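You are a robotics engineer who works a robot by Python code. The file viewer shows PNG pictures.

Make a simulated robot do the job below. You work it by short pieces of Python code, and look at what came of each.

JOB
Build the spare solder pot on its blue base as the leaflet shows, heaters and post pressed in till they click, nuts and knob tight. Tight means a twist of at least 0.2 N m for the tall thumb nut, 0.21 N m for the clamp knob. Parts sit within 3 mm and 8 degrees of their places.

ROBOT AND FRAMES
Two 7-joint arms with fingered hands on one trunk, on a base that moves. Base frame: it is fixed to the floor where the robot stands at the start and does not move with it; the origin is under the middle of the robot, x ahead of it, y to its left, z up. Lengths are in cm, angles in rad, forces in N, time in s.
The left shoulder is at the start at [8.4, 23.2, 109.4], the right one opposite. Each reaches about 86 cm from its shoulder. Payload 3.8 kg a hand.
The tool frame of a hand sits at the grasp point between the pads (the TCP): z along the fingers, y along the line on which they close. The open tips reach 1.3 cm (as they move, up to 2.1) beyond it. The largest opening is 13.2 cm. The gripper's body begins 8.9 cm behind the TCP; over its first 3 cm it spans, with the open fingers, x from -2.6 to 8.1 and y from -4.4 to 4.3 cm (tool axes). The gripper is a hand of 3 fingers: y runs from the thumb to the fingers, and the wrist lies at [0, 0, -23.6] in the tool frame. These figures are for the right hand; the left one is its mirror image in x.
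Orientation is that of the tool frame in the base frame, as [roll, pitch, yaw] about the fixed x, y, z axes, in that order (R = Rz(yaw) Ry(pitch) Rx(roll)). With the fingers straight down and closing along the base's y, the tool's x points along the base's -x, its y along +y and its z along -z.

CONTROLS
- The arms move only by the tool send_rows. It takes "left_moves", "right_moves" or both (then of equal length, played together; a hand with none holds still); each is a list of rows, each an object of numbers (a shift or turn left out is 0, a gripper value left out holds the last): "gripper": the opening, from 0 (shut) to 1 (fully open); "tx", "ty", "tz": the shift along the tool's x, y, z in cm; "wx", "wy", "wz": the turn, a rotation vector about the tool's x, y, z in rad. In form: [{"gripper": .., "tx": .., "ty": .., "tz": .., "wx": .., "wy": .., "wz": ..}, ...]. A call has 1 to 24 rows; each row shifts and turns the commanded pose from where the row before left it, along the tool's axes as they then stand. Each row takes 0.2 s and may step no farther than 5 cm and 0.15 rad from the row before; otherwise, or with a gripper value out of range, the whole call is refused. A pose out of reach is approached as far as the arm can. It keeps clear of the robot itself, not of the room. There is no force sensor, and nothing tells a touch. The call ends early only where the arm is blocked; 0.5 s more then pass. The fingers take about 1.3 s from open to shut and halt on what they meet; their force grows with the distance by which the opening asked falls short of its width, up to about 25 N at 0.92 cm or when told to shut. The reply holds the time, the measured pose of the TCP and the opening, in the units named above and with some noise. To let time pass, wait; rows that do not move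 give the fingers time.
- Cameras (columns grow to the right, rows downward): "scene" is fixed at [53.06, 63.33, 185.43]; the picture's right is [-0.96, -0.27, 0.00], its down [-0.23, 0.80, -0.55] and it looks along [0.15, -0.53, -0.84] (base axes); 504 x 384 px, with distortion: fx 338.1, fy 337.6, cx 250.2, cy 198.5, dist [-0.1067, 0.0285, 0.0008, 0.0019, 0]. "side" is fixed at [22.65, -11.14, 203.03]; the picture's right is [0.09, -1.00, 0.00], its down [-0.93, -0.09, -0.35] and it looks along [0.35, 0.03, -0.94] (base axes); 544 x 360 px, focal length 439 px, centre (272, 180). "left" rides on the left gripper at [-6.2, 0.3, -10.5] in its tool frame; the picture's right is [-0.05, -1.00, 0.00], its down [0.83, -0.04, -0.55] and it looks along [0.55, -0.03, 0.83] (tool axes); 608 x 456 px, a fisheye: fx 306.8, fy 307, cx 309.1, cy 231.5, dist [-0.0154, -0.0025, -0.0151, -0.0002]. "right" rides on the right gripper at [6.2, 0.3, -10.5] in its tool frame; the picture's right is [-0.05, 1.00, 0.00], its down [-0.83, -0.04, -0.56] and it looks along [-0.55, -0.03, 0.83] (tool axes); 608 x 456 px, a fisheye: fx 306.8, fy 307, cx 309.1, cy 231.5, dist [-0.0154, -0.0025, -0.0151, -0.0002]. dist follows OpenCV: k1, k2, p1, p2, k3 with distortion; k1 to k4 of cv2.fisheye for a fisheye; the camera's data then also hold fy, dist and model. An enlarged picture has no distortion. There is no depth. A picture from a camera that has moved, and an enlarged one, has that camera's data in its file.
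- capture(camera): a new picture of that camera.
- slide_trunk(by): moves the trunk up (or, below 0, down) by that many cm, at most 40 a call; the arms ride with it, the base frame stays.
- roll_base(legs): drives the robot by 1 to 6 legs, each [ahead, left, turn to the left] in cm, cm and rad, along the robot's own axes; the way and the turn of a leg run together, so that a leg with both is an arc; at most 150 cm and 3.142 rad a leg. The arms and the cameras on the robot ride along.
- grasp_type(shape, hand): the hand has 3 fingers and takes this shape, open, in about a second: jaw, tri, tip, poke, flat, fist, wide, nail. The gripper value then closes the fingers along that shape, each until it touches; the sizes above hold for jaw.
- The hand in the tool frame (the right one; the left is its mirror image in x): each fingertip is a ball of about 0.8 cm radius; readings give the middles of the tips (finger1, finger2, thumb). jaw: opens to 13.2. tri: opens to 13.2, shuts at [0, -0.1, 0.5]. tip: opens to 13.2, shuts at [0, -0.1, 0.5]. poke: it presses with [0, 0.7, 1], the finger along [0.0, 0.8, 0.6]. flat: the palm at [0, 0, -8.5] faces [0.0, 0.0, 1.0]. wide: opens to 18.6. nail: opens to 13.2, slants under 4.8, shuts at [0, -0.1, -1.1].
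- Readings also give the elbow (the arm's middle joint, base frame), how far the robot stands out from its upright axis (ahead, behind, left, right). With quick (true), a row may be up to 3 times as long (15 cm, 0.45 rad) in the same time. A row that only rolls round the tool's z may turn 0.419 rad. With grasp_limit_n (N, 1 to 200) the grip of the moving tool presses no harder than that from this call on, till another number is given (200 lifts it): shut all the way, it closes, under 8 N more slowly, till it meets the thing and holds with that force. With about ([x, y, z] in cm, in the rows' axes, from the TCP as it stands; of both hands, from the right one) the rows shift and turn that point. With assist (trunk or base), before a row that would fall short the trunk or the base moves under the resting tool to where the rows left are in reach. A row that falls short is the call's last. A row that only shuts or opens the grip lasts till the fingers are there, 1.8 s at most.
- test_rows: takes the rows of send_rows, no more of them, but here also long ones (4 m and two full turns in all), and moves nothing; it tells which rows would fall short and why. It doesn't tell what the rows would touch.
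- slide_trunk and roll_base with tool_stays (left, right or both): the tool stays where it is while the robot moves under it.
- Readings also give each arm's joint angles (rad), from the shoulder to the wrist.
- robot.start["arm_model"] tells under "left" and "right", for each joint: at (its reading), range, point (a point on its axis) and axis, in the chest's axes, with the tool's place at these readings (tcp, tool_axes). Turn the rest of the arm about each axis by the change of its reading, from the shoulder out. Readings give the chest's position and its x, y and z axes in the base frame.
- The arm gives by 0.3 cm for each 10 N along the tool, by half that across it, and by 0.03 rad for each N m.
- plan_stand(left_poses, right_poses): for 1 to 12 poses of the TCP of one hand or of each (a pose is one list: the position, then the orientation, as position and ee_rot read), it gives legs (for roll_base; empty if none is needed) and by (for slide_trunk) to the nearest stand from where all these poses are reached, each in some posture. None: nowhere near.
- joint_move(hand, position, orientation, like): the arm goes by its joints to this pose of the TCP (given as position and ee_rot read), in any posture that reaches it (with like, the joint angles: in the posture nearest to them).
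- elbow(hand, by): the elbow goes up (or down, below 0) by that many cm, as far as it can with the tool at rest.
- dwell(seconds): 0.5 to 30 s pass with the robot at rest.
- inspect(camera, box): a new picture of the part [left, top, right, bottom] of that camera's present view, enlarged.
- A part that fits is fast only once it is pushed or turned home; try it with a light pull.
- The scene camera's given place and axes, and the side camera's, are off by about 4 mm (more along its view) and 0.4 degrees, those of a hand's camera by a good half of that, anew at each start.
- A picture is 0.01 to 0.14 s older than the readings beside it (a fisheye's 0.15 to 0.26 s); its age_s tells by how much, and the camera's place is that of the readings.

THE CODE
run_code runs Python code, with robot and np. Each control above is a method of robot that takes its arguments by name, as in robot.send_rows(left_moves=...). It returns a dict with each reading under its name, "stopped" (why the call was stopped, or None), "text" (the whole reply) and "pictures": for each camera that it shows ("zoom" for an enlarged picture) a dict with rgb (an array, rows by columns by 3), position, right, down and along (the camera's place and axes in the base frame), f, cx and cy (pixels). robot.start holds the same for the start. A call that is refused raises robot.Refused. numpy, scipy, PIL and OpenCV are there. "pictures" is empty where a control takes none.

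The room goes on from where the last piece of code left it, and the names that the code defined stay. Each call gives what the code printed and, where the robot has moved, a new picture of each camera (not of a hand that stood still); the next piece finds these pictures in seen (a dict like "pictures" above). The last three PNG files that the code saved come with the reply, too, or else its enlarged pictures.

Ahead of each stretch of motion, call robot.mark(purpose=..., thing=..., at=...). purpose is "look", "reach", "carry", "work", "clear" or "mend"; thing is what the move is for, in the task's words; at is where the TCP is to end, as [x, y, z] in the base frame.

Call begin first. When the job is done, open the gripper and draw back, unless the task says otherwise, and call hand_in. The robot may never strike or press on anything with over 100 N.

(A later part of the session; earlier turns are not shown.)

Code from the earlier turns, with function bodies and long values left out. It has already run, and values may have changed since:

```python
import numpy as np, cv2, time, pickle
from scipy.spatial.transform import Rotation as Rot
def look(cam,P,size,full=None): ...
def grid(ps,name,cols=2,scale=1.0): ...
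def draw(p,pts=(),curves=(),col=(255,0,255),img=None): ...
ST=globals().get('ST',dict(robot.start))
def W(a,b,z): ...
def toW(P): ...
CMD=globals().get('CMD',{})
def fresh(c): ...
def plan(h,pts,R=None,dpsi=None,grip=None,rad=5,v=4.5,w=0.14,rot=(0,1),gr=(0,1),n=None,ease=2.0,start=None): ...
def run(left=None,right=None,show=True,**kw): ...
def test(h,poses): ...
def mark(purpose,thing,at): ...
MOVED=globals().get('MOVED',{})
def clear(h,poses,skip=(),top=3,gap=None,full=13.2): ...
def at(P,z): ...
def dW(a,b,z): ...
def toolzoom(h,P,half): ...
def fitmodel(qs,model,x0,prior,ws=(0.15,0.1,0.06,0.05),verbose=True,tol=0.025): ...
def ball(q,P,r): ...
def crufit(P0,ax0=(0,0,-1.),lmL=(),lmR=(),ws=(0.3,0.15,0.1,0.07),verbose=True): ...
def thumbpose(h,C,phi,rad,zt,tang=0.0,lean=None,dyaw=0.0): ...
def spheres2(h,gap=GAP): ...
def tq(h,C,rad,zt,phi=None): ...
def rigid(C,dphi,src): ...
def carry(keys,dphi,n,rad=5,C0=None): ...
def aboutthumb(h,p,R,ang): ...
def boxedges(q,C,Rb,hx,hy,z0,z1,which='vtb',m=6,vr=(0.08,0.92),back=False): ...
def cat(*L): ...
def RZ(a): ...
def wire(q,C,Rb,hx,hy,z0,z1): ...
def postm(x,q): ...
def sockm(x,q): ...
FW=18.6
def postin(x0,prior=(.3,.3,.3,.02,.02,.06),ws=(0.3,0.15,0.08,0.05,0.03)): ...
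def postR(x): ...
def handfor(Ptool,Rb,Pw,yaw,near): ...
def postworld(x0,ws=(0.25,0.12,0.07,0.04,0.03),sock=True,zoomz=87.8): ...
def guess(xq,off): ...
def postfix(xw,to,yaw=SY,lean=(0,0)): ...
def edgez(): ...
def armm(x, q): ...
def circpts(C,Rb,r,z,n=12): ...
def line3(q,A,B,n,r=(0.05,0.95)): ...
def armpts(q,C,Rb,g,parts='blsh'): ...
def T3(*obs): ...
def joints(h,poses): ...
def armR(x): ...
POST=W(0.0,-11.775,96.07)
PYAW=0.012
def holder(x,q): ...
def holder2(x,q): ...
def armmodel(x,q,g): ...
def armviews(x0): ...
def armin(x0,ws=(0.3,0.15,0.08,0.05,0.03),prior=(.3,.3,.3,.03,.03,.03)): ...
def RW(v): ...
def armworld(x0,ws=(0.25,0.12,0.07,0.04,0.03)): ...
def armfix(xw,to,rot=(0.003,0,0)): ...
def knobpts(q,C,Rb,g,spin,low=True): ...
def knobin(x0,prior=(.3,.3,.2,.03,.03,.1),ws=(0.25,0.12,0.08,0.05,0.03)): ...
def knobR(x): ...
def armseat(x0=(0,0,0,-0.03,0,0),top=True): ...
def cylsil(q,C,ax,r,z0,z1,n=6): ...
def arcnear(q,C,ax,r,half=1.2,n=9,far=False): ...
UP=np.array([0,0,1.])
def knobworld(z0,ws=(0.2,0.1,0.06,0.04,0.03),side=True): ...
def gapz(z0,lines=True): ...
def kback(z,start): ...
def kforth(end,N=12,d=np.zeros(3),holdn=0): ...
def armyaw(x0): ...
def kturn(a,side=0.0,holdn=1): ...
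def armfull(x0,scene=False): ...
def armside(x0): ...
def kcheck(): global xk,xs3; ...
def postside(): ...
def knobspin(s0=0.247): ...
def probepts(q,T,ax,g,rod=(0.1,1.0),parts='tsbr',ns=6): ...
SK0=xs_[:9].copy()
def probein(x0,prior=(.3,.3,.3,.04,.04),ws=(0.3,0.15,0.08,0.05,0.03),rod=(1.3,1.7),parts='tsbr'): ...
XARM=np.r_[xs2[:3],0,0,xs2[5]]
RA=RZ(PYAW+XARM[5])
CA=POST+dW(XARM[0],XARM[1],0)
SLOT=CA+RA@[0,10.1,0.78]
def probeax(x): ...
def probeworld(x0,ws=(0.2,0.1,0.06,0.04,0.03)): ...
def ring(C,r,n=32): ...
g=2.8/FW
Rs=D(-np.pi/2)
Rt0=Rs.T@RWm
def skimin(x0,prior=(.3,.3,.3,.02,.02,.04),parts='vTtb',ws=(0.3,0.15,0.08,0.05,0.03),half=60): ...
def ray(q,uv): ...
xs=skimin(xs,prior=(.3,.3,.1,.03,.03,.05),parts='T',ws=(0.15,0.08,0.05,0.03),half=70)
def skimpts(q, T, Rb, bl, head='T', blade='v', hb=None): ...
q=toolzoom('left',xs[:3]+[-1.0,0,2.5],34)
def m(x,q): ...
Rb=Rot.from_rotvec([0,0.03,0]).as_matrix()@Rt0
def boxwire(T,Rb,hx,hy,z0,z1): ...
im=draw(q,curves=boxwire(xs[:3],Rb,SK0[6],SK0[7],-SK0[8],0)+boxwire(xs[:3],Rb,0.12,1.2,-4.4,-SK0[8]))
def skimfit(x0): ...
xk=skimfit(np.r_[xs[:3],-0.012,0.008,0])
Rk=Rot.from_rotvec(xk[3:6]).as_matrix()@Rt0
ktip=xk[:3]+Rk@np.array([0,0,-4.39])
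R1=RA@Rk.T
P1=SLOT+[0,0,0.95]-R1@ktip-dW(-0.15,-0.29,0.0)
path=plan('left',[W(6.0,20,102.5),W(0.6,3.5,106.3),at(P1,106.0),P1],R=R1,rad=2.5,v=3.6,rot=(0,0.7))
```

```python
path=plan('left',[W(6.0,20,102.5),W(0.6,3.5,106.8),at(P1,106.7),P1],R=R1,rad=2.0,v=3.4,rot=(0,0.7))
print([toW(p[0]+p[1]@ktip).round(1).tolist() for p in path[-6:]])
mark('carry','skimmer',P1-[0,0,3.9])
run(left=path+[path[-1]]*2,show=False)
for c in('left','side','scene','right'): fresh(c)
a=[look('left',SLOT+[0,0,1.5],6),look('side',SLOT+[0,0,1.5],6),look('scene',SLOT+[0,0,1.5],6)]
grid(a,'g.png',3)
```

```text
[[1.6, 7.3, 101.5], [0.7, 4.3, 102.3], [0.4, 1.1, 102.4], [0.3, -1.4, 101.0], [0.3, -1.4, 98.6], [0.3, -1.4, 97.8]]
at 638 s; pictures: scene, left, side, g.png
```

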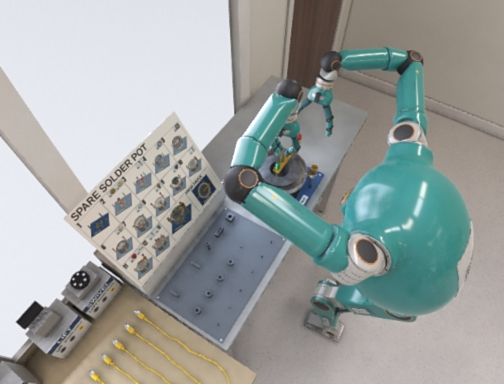

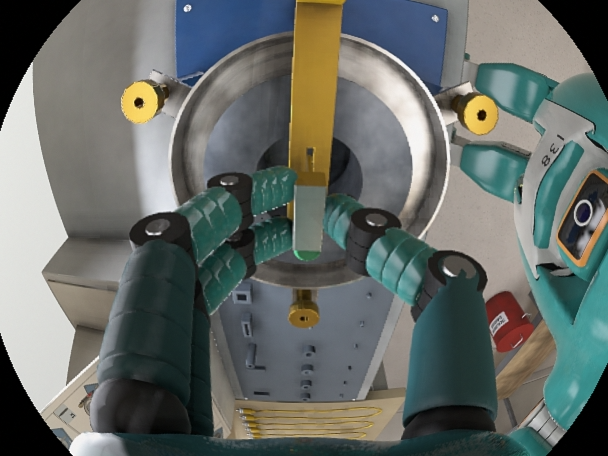

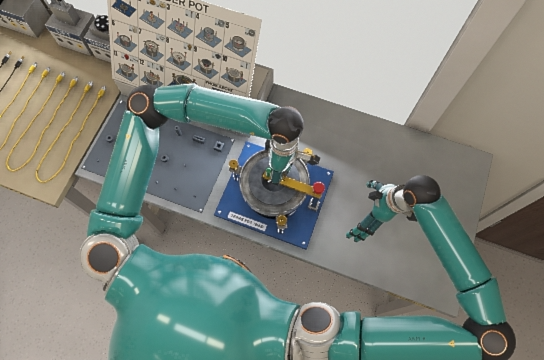

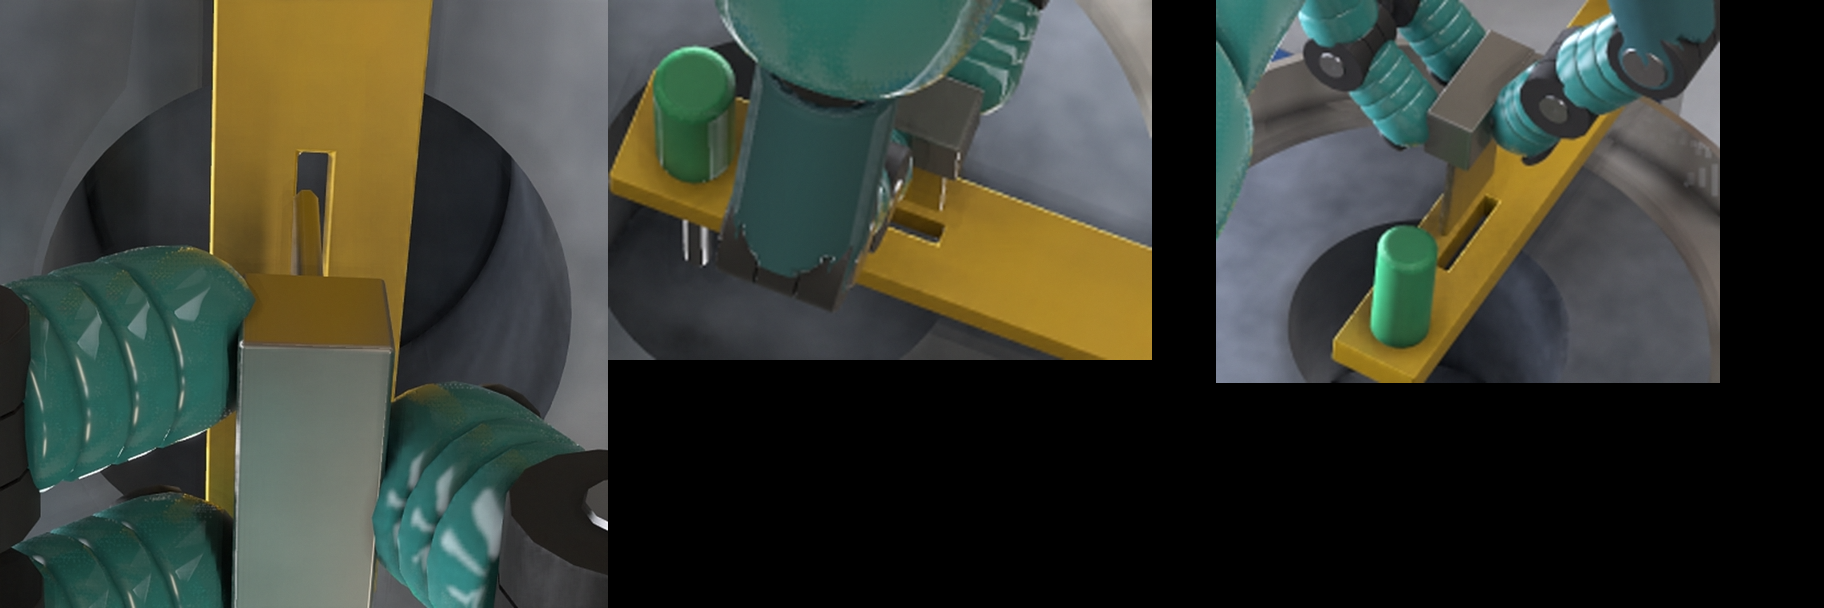

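```python
def skimworld(x0,pr=(.2,.2,.15,.02,.02,.03),ws=(0.15,0.1,0.06,0.04,0.03),blade=True):
    for c in('left','side','scene'): fresh(c)
    z0=x0[2]; qs=[dict(look('left',SLOT+[0,0,z0+2.6],6.5),k=0),dict(look('side',SLOT+[0,0,z0/2+1.5],5),k=1),dict(look('scene',SLOT+[0,0,z0/2+2.0],6),k=2)]
    for q in qs: q['fixvis']={}
    def m(x,q):
        k=q['k']; d=dW(*x[6+3*k:9+3*k]); Rb=RA@Rot.from_rotvec(x[3:6]).as_matrix(); B=SLOT+RA@x[:3]-d; C=CA-d
        P=lambda *v:C+RA@np.array(v); K=lambda *v:B+Rb@np.array(v)
        hx,hy=0.587,1.5; w=x[15]; L=[]
        lo=max(0.25,0.2-z0)
        if k==0:
            L+=[boxedges(q,K(0,0,4.39),Rb,hx,hy,-1.39,0,'T'),line3(q,K(-.55,-hy,3.0),K(.55,-hy,3.0),6)]
            if blade and lo<1.3: L+=[line3(q,K(0.138,-w+.08,lo),K(0.138,-w+.08,1.6),6),line3(q,K(-0.138,-w+.08,lo),K(-0.138,-w+.08,1.6),6)]
            if z0>0.1: L+=[line3(q,K(-.03,-w+.05,0),K(.03,-w+.05,0),3)]
            L+=[line3(q,P(1.09,5,0.76),P(1.09,9,0.76),8),line3(q,P(-1.09,5,0.76),P(-1.09,9,0.76),8),line3(q,P(-.16,8.84,0.78),P(.16,8.84,0.78),4)]
        if k==1:
            L+=[line3(q,K(-hx,-hy,4.39),K(hx,-hy,4.39),5),line3(q,K(hx,-hy,4.39),K(hx,0,4.39),5),line3(q,K(-hx,-hy,3.0),K(hx,-hy,3.0),5),line3(q,K(-hx,-hy,3.0),K(-hx,-0.5,3.0),4)]
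            if blade and lo<1.3: L+=[line3(q,K(0,-w,lo),K(0,-w,1.7),6)]
            L+=[line3(q,P(-1.1,4,0.02),P(-1.1,10,0.02),8),line3(q,P(1.09,4,0.76),P(1.09,8,0.76),6),line3(q,P(-1.08,14.6,0.77),P(1.08,14.6,0.77),5),line3(q,P(-.16,8.84,0.78),P(.16,8.84,0.78),4),line3(q,P(-.19,8.9,0.78),P(-.19,10,0.78),4)]
        if k==2:
            L+=[boxedges(q,K(0,0,4.39),Rb,hx,hy,-1.39,0,'T'),line3(q,K(-.55,hy,3.0),K(.55,hy,3.0),6),line3(q,K(-hx,hy,3.05),K(-hx,hy,4.3),5),line3(q,K(hx,hy,3.05),K(hx,hy,4.3),5)]
            if blade and lo<1.3: L+=[line3(q,K(0.138,w-.06,lo),K(0.138,w-.06,2.2),6),line3(q,K(-0.138,w-.06,lo),K(-0.138,w-.06,2.2),6)]
            if z0>0.1: L+=[boxedges(q,P(0,10.1,0),RA,0.19,1.26,0,0.78,'T')]
            L+=[line3(q,P(-1.08,14.6,0.77),P(1.08,14.6,0.77),6),line3(q,P(-1.1,8,0.02),P(-1.1,14.5,0.02),8)]
        return cat(*L)
    x=fitmodel(qs,m,np.r_[x0[:6],[0]*9,1.2],list(pr)+[.12]*3+[.02]*6+[.03],ws=ws,verbose=False,tol=0.035); skimworld.ims=list(fitmodel.imgs)
    print('tip',x[:3].round(3),'rot',x[3:6].round(3),'cam',x[6:9].round(2),'w %.3f good %.2f'%(x[15],fitmodel.good),'sd',fitmodel.sd[:6].round(3)); return x
xv=skimworld([0.05,0,0.95,0,0,0])
grid(skimworld.ims,'g.png',3)
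print(toW(np.array(ST['left_position'])),toW(CMD['left'][0]))
```

```text
tip [0.09  0.    0.961] rot [0.013 0.013 0.001] cam [ 0.11 -0.05  0.09] w 1.235 good 0.81 sd [0.005 0.007 0.006 0.002 0.001 0.002]
[  0.2371  -1.8423 102.12  ] [  0.448   -1.5284 102.1073]
at 638 s; pictures: g.png
```

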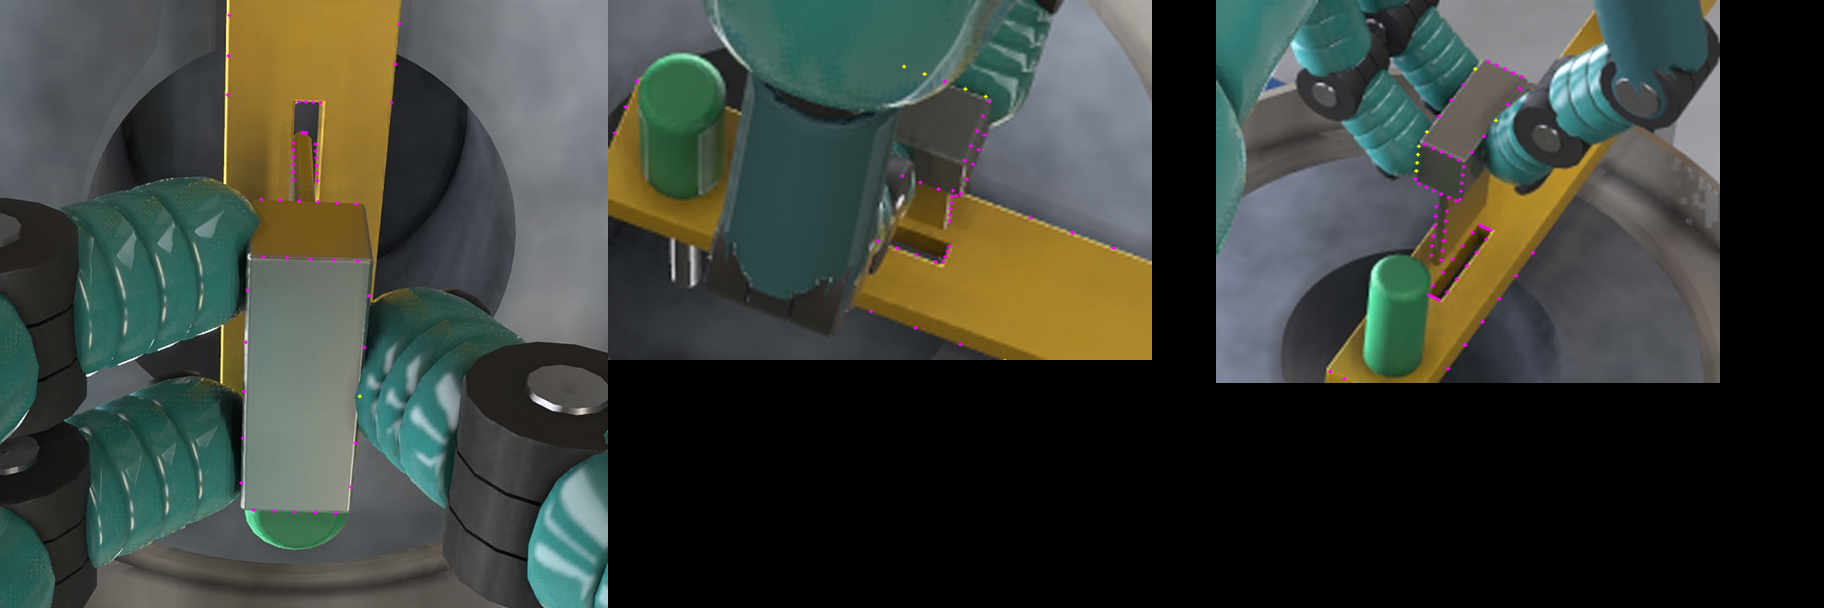

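```python
P0,R0=CMD['left']
tipW=P0+R0@ktip
R1=Rot.from_rotvec(RA@np.array([-0.011,-0.011,0])).as_matrix()@R0
P1=tipW+RA@np.array([-0.09,0,-0.68])-R1@ktip
pl=plan('left',[P1],R=R1,n=3)
run(left=pl+[pl[-1]]*2,show=False)
xv=skimworld([0.0,0,0.28,0.002,0.002,0],pr=(.1,.1,.08,.015,.015,.02))
grid(skimworld.ims,'g.png',3)
```

```text
tip [ 0.046 -0.05   0.294] rot [-0.004 -0.009  0.007] cam [ 0.12 -0.06  0.21] w 1.217 good 0.82 sd [0.005 0.007 0.006 0.002 0.001 0.002]
at 639 s; pictures: scene, left, side, g.png
```

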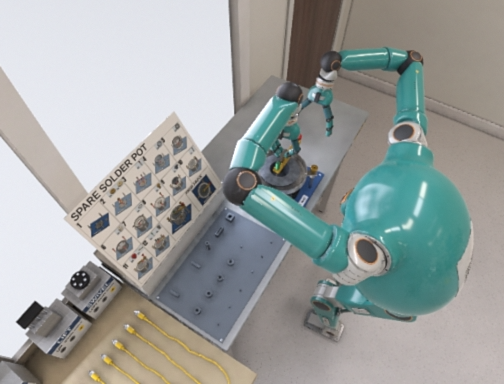

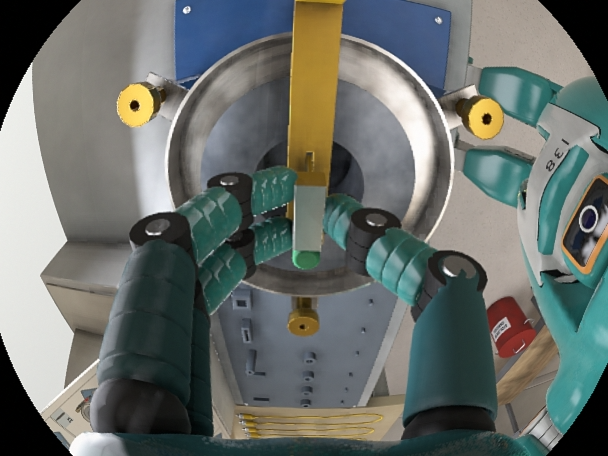

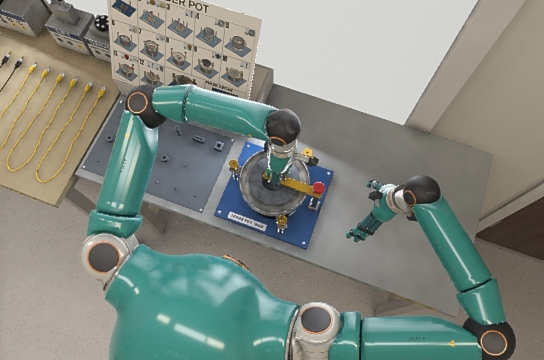

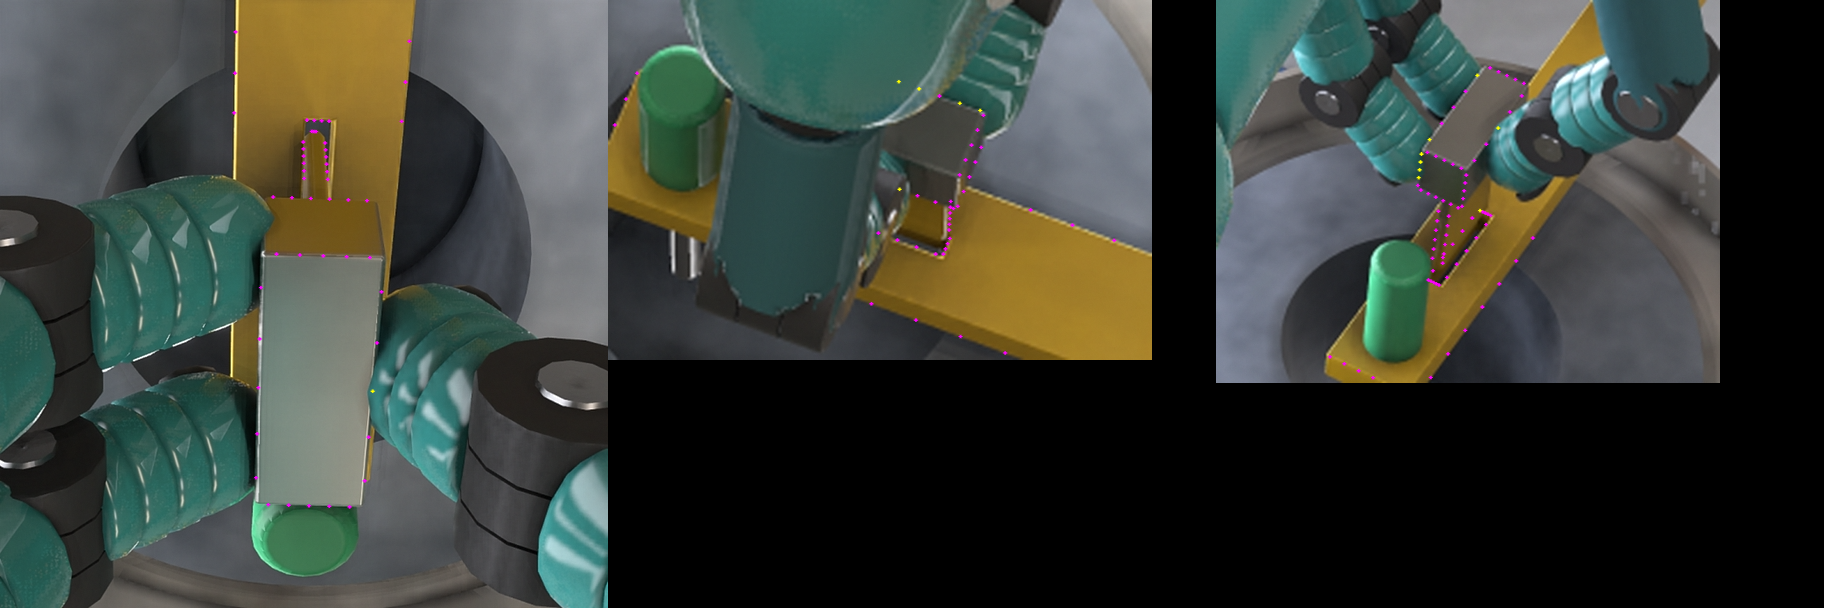

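```python
P0,R0=CMD['left']
pl=plan('left',[P0+RA@np.array([-0.05,0.035,-0.15]),P0+RA@np.array([-0.055,0.035,-1.2])],n=5,rad=0.1)
run(left=pl+[pl[-1]]*2,show=False)
xv=skimworld([0.0,-0.01,-0.9,-0.003,-0.008,0.005],pr=(.1,.1,.15,.015,.015,.02))
grid(skimworld.ims,'g.png',3)
print(toW(np.array(ST['left_position'])),toW(CMD['left'][0]),ST['left_fingertips'])
```

```text
tip [-0.022 -0.081 -0.885] rot [-0.003 -0.007  0.015] cam [ 0.02 -0.07  0.04] w 1.241 good 0.81 sd [0.005 0.007 0.007 0.002 0.001 0.002]
[  0.0952  -1.8918 100.31  ] [  0.2567  -1.4434 100.2297] [[-1.16, 1.06, 0.42], [1.2, 1.1, 0.39], [0.01, -1.34, 0.42]]
at 640 s; pictures: scene, left, side, g.png
```

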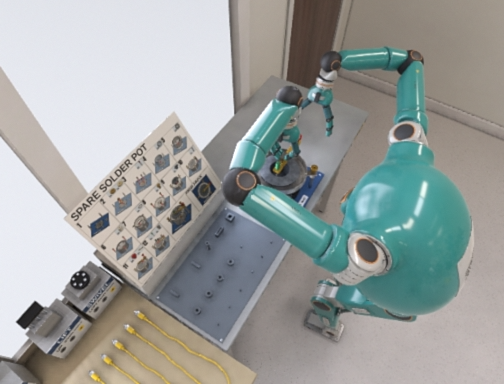

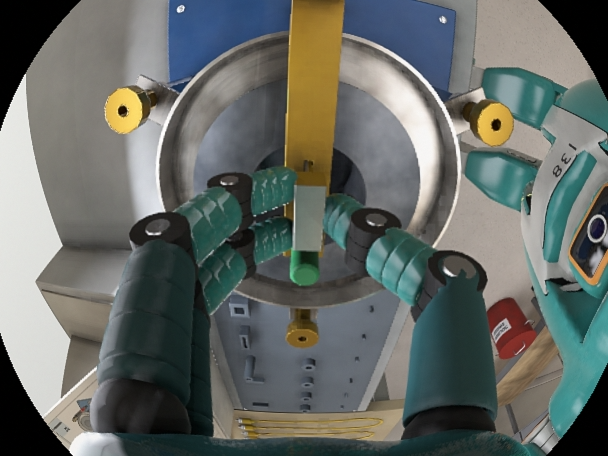

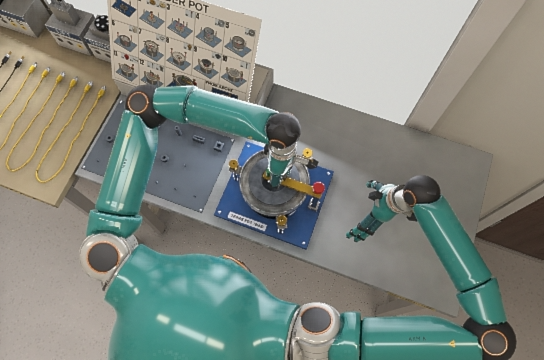

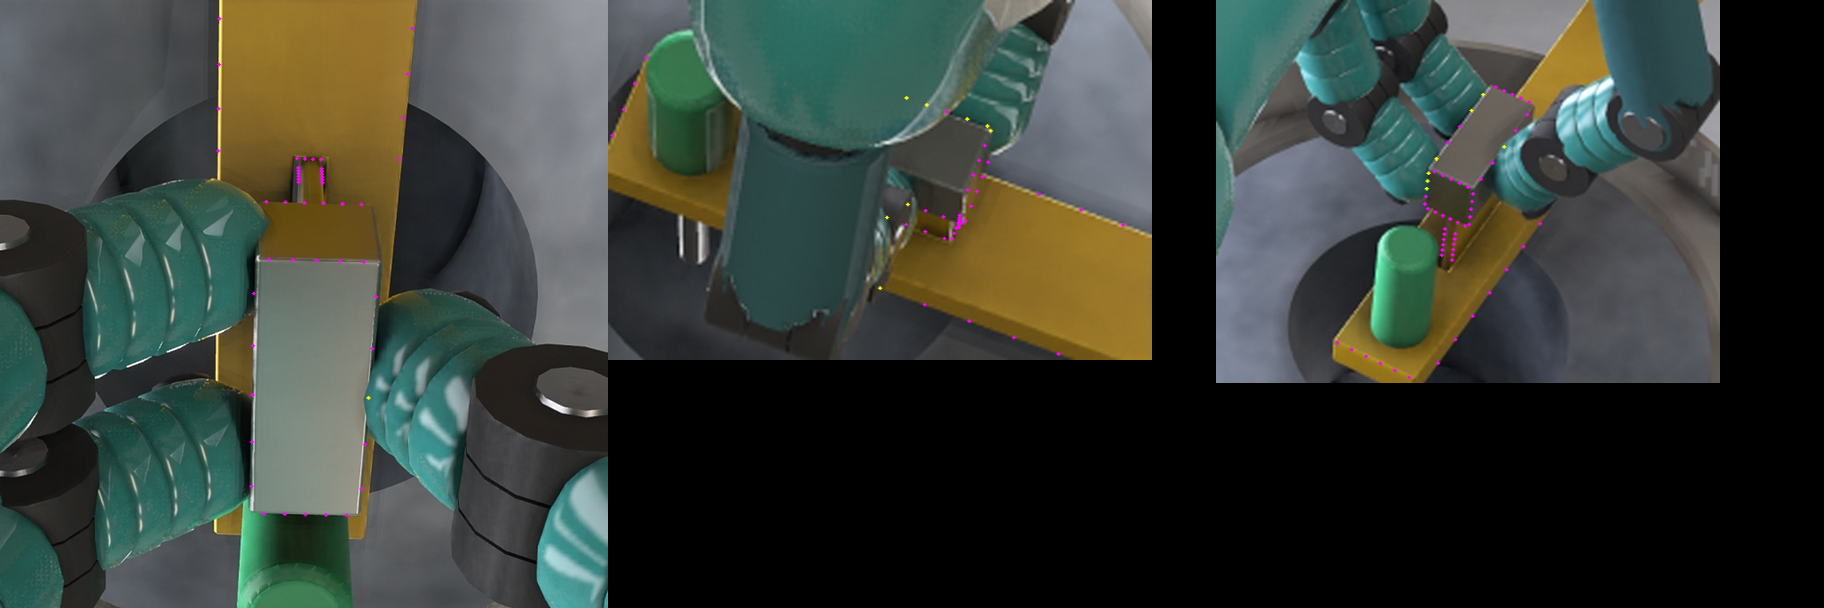

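```python
P0,R0=CMD['left']
pl=plan('left',[P0+RA@np.array([0.03,0.04,-2.08])],n=5)
run(left=pl+[pl[-1]]*2,show=False)
xv=skimworld([0.0,-0.03,-2.96,-0.003,-0.007,0.012],pr=(.1,.1,.15,.015,.015,.02))
grid(skimworld.ims,'g.png',3)
print(toW(np.array(ST['left_position'])),toW(CMD['left'][0]),ST['left_fingertips'])
```

```text
tip [ 0.024 -0.055 -2.746] rot [-0.002 -0.01   0.005] cam [ 0.11 -0.04  0.02] w 1.200 good 0.73 sd [0.022 0.009 0.008 0.002 0.005 0.002]
[ 0.0556 -1.8613 98.5   ] [ 0.2872 -1.4038 98.1497] [[-1.16, 1.06, 0.42], [1.2, 1.1, 0.39], [0.01, -1.34, 0.42]]
at 642 s; pictures: scene, left, side, g.png
```

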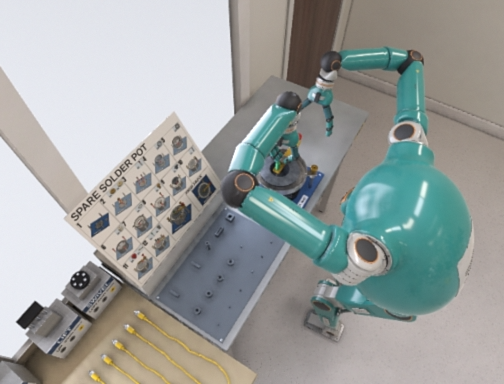

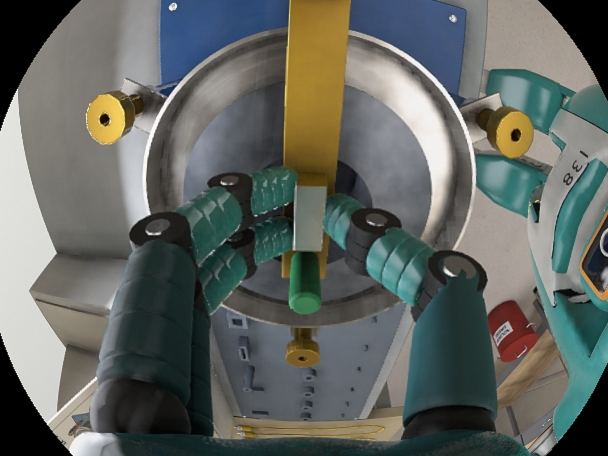

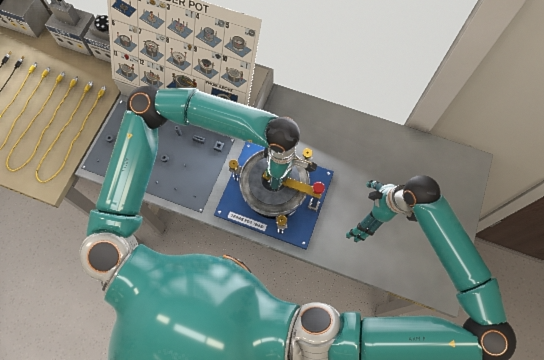

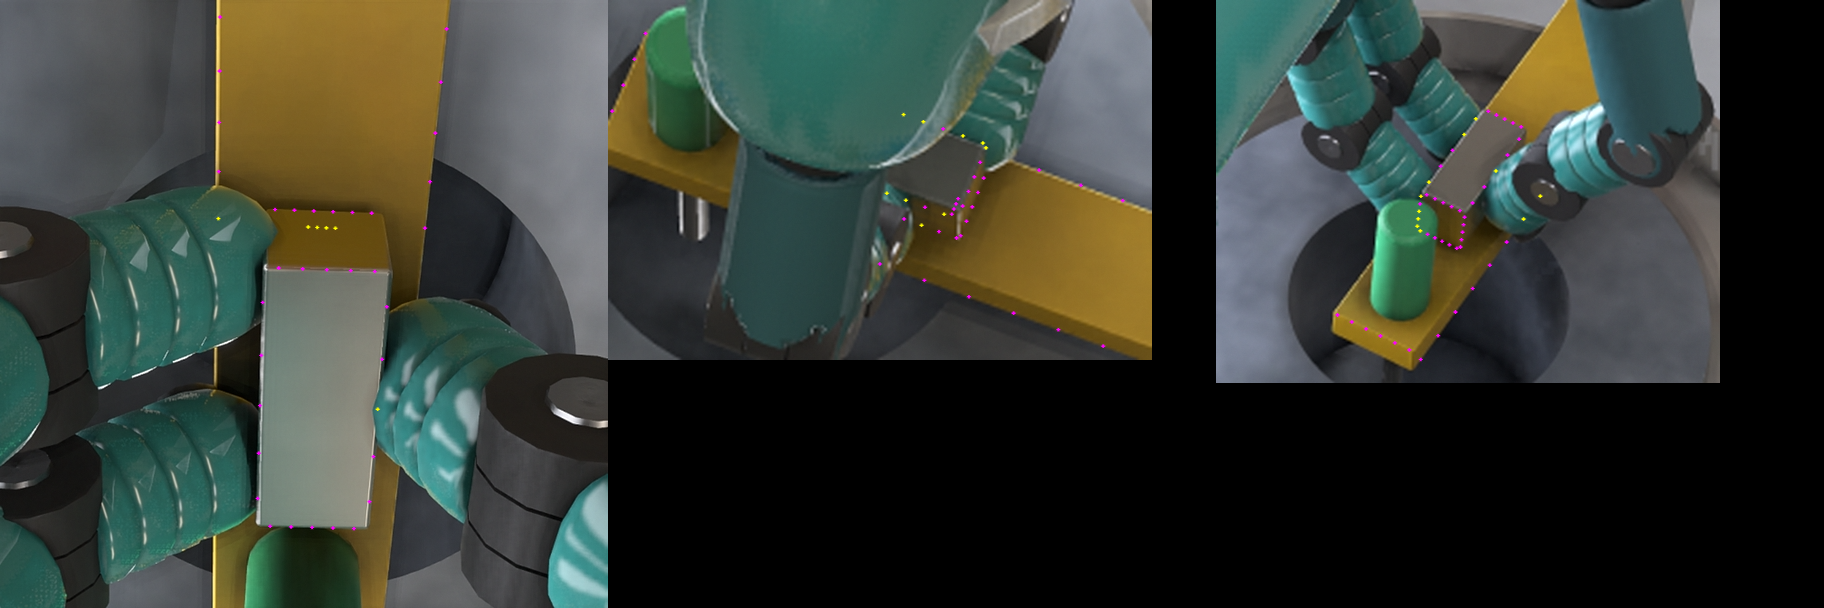

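```python
P0,R0=CMD['left']
mark('clear','skimmer',at(P0,106))
pl=plan('left',[P0+[0,0,0.25]],grip=g,n=2)
run(left=pl+[pl[-1]]*2,show=False)
print(ST['left_fingertips'])
xv=skimworld([0.0,-0.03,-3.0,-0.003,-0.007,0.005],pr=(.1,.1,.15,.015,.015,.02))
grid(skimworld.ims,'g.png',3)
```

```text
[[-1.25, 2.19, 0.55], [1.23, 2.07, 0.51], [-0.03, -2.32, 0.32]]
tip [-0.115 -0.041 -2.974] rot [-0.002  0.014  0.004] cam [ 0.02 -0.04 -0.03] w 1.200 good 0.84 sd [0.017 0.011 0.009 0.002 0.004 0.002]
at 643 s; pictures: scene, left, side, g.png
```

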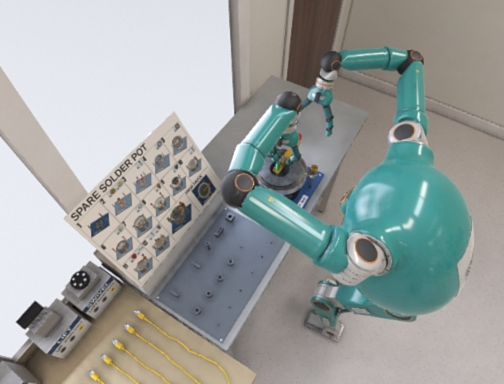

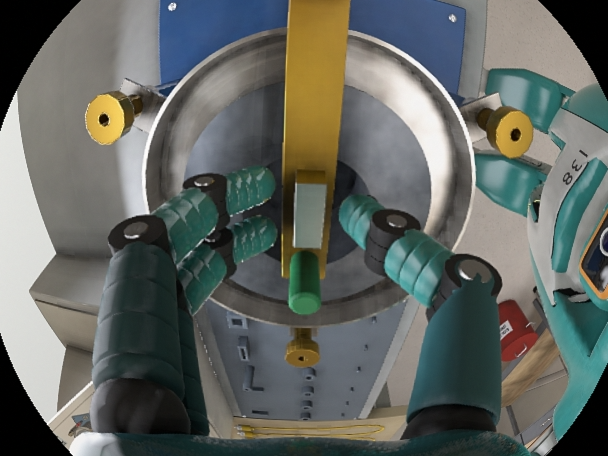

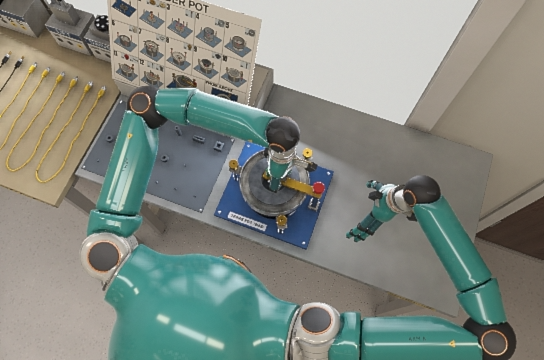

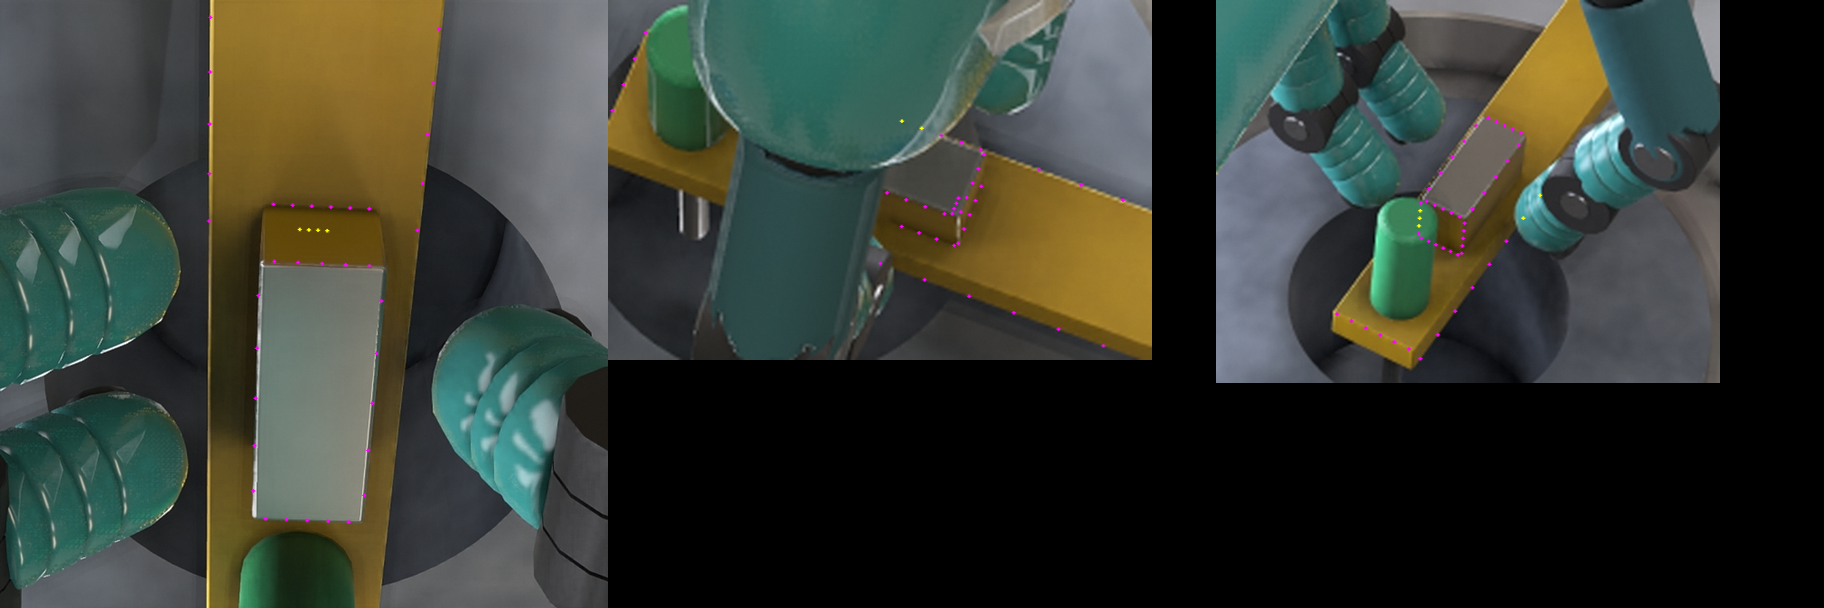

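```python
MOVED['skim']=(0.1,-1.72,1.6,98.25)
P0,R0=CMD['left']
Pe=W(-5,23,106)
path=plan('left',[at(P0,105.5),Pe],R=Rs,grip=0.7,rad=2.5,v=4.0,rot=(0.3,1),gr=(0.3,1))
print([(toW(p[0]).round(1).tolist(),round(p[2],2)) for p in path])
print(clear('left',path,full=FW)); test('left',path)
mark('clear','skimmer',Pe)
run(left=path+[path[-1]],show=False)
for c in('left','side','scene','right'): fresh(c)
a=[look('side',W(0,-1,94),30),look('scene',W(0,-1,93),30),look('left',W(0,0,92),30),look('right',W(0,-9,94),22)]
grid(a,'g.png',2)
```

```text
[([0.3, -1.4, 99.4], np.float64(0.15)), ([0.3, -1.4, 102.3], np.float64(0.15)), ([-0.1, 0.2, 105.4], np.float64(0.15)), ([-0.9, 4.0, 105.6], np.float64(0.21)), ([-1.7, 7.8, 105.7], np.float64(0.31)), ([-2.5, 11.6, 105.8], np.float64(0.41)), ([-3.4, 15.4, 105.8], np.float64(0.5)), ([-4.2, 19.2, 105.9], np.float64(0.6)), ([-4.8, 22.0, 106.0], np.float64(0.68)), ([-5.0, 23.0, 106.0], np.float64(0.7))]
[('skim', (0.0, 0)), ('bar5', (1.31, 0)), ('probe', (1.37, 0))]
left 10 rows: every row is in reach
left fingertips at the last pose, as now bent (base frame): [[66.1, 13.9, 105.4], [66.7, 16.2, 105.4], [62.1, 16.2, 105.5]]
at 645 s; pictures: scene, left, side, g.png
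```

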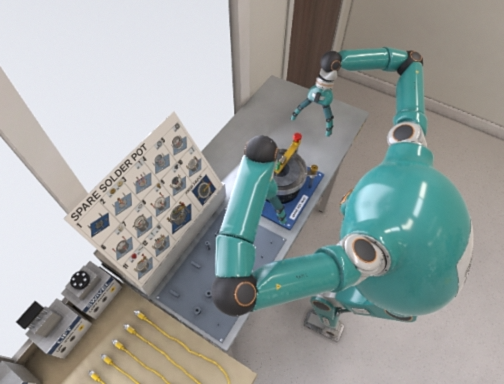

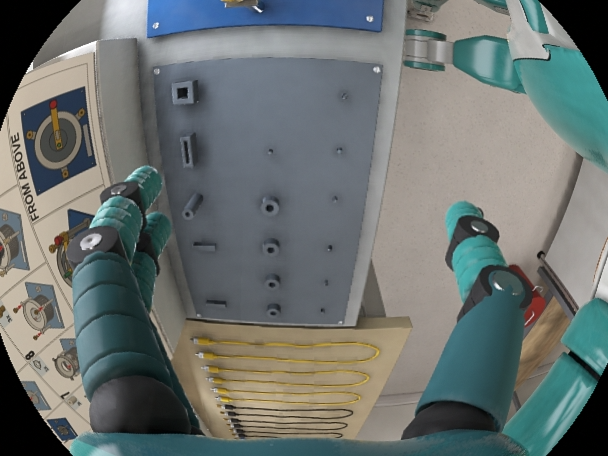

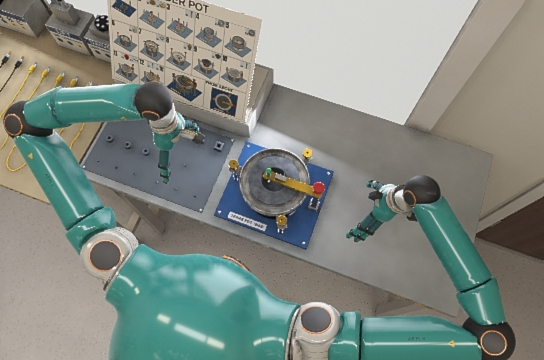

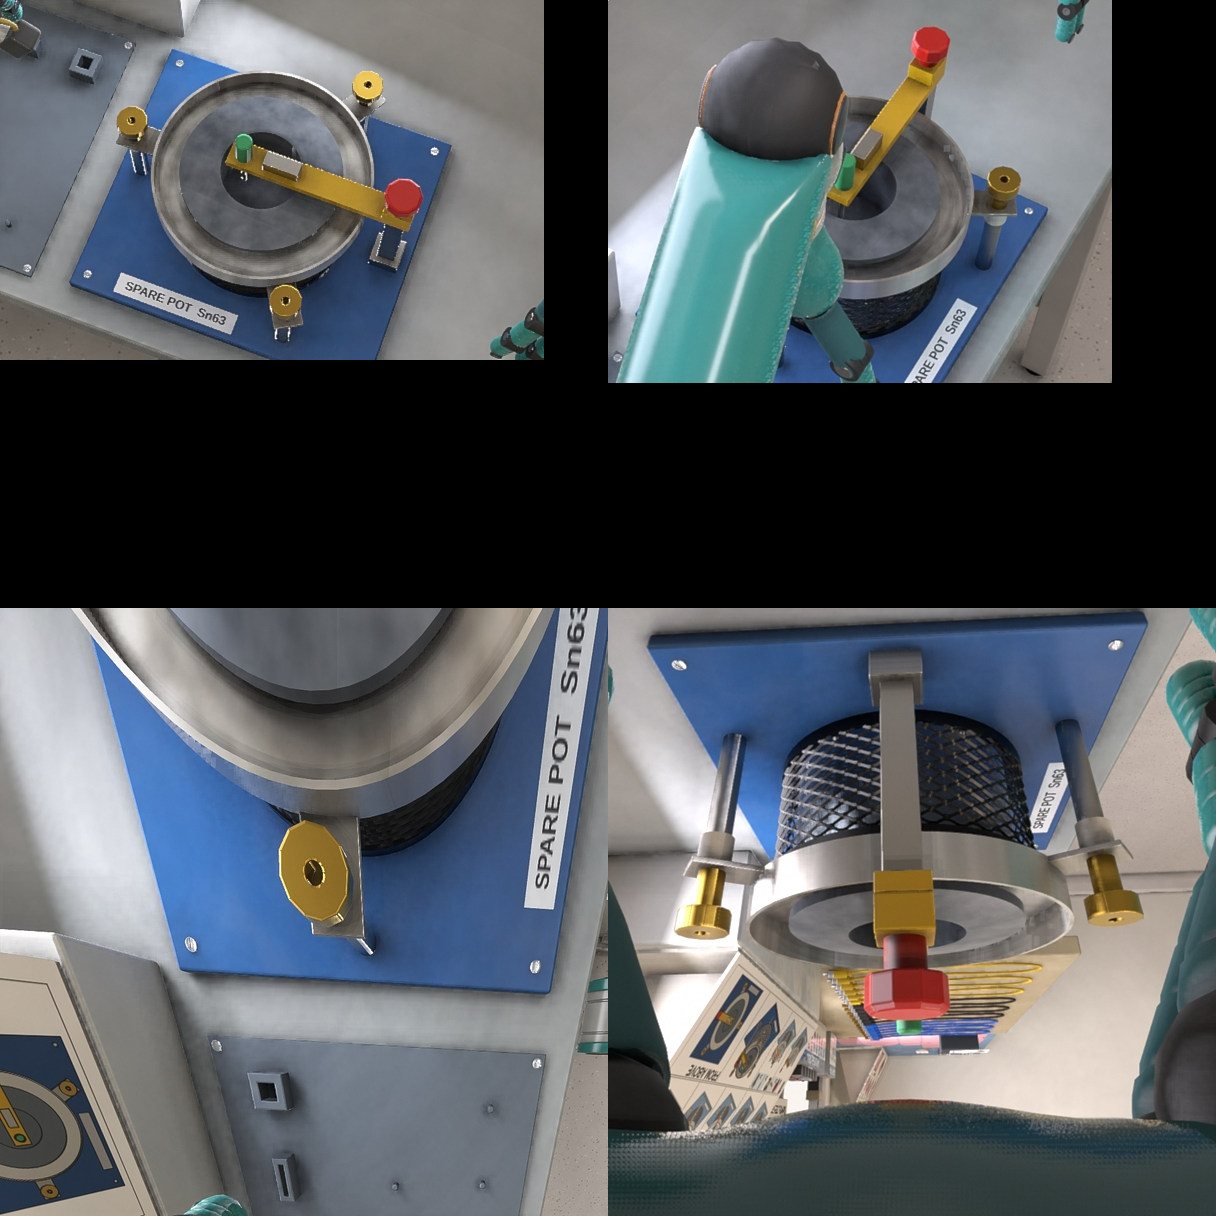

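```python
z1=robot.inspect(camera='side',box=[110,0,262,125])['pictures']['zoom']
z2=robot.inspect(camera='side',box=[200,82,248,122])['pictures']['zoom']
z3=robot.inspect(camera='side',box=[160,60,208,105])['pictures']['zoom']
z4=robot.inspect(camera='side',box=[215,135,340,250])['pictures']['zoom']
grid([z1,z2,z3,z4],'g.png',2,1.5)
```

```text
at 645 s; pictures: g.png
```

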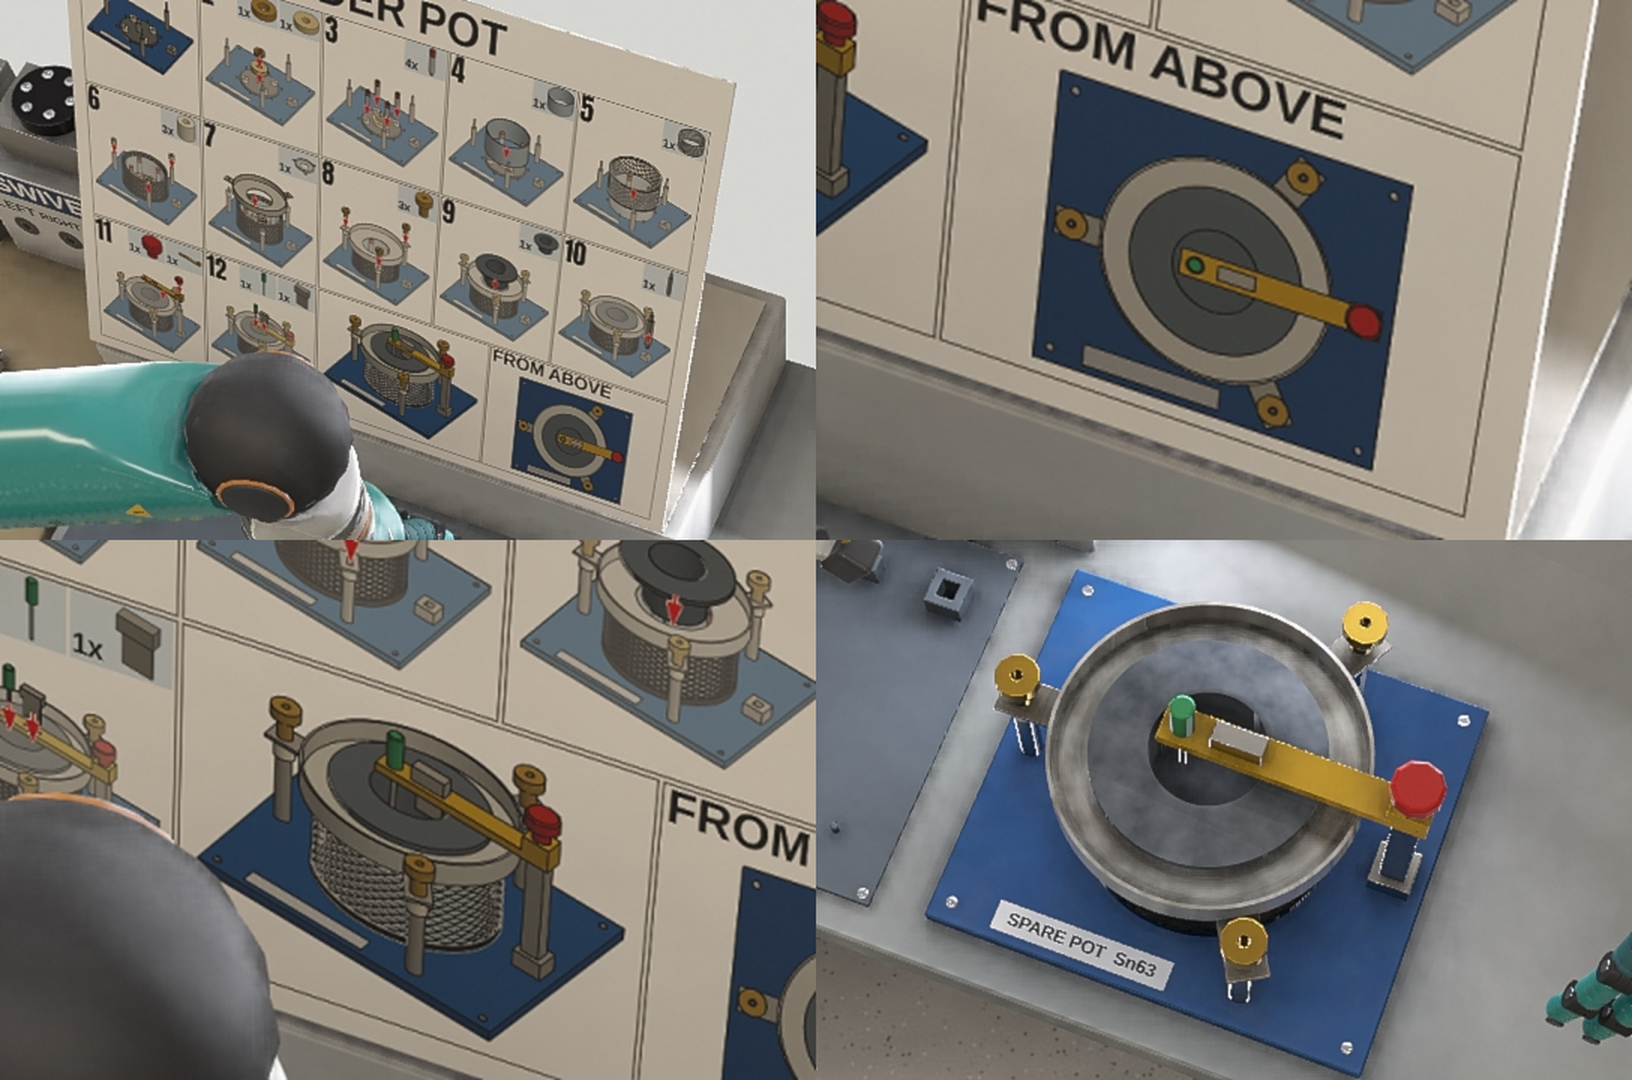

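```python
xa=armseat(tuple(XARM),top=False); ia=list(armseat.ims)
C=POST+dW(*xa[:3]); Rb=RW(xa[3:6])@RZ(PYAW)
print('round hole',toW(C+Rb@[0,13.4,0.78]).round(3),'slot',toW(C+Rb@[0,10.1,0.78]).round(3))
xk2=knobspin(0.27); xp=postside()
for c in('side','scene'): fresh(c)
qs=[dict(look('side',W(0,0,98),6),k=0,fixvis={}),dict(look('scene',W(0,0,98),7),k=1,fixvis={})]
def m(x,q):
    T=W(*x[:3]); Rb=RW(x[3:6]); Pt=W(*x[6:9]); ax=RW([x[9],x[10],0])@UP
    L=[boxedges(q,T,Rb,0.587,1.5,-1.39,0,'Tb')]
    L.append(cylsil(q,Pt,ax,0.69,-2.9,-0.3,8)); L.append(arcnear(q,Pt-ax*3.04,ax,0.67,1.2,9)); L.append(circpts(Pt,np.eye(3),0.55,0,16))
    return cat(*L)
x=fitmodel(qs,m,[0.1,-1.73,98.24,0,0,-0.01,0.19,1.6,99.95,0,0],[.1,.1,.1,.02,.02,.03,.1,.1,.1,.02,.02],ws=(0.15,0.1,0.06,0.04),verbose=False,tol=0.035)
print('skimmer top',x[:3].round(3),x[3:6].round(3),'probe top',x[6:9].round(3),x[9:].round(3),'good %.2f'%fitmodel.good)
ims=list(fitmodel.imgs)
grid(ims+ia[1:3]+knobspin.ims,'g.png',3)
```

```text
arm [ 0.032 -0.024 -0.072] rot [ 0.0053  0.0004 -0.0233] cam [-0.02 -0.12  0.04] block h 2.27 stud top [  0.   -11.77  99.45] good 0.63
round hole [ 0.183  1.596 96.849] slot [ 0.146 -1.704 96.831]
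knob top [ -0.   -11.79 100.83] angle 0.284 good 0.93
post lean [-0.0027  0.0072] yaw 0.052 dz 0.006 good 0.85
skimmer top [ 0.037 -1.711 98.295] [ 0.018 -0.004 -0.139] probe top [ 0.137  1.594 99.904] [0.002 0.004] good 0.94
at 645 s; pictures: g.png
```

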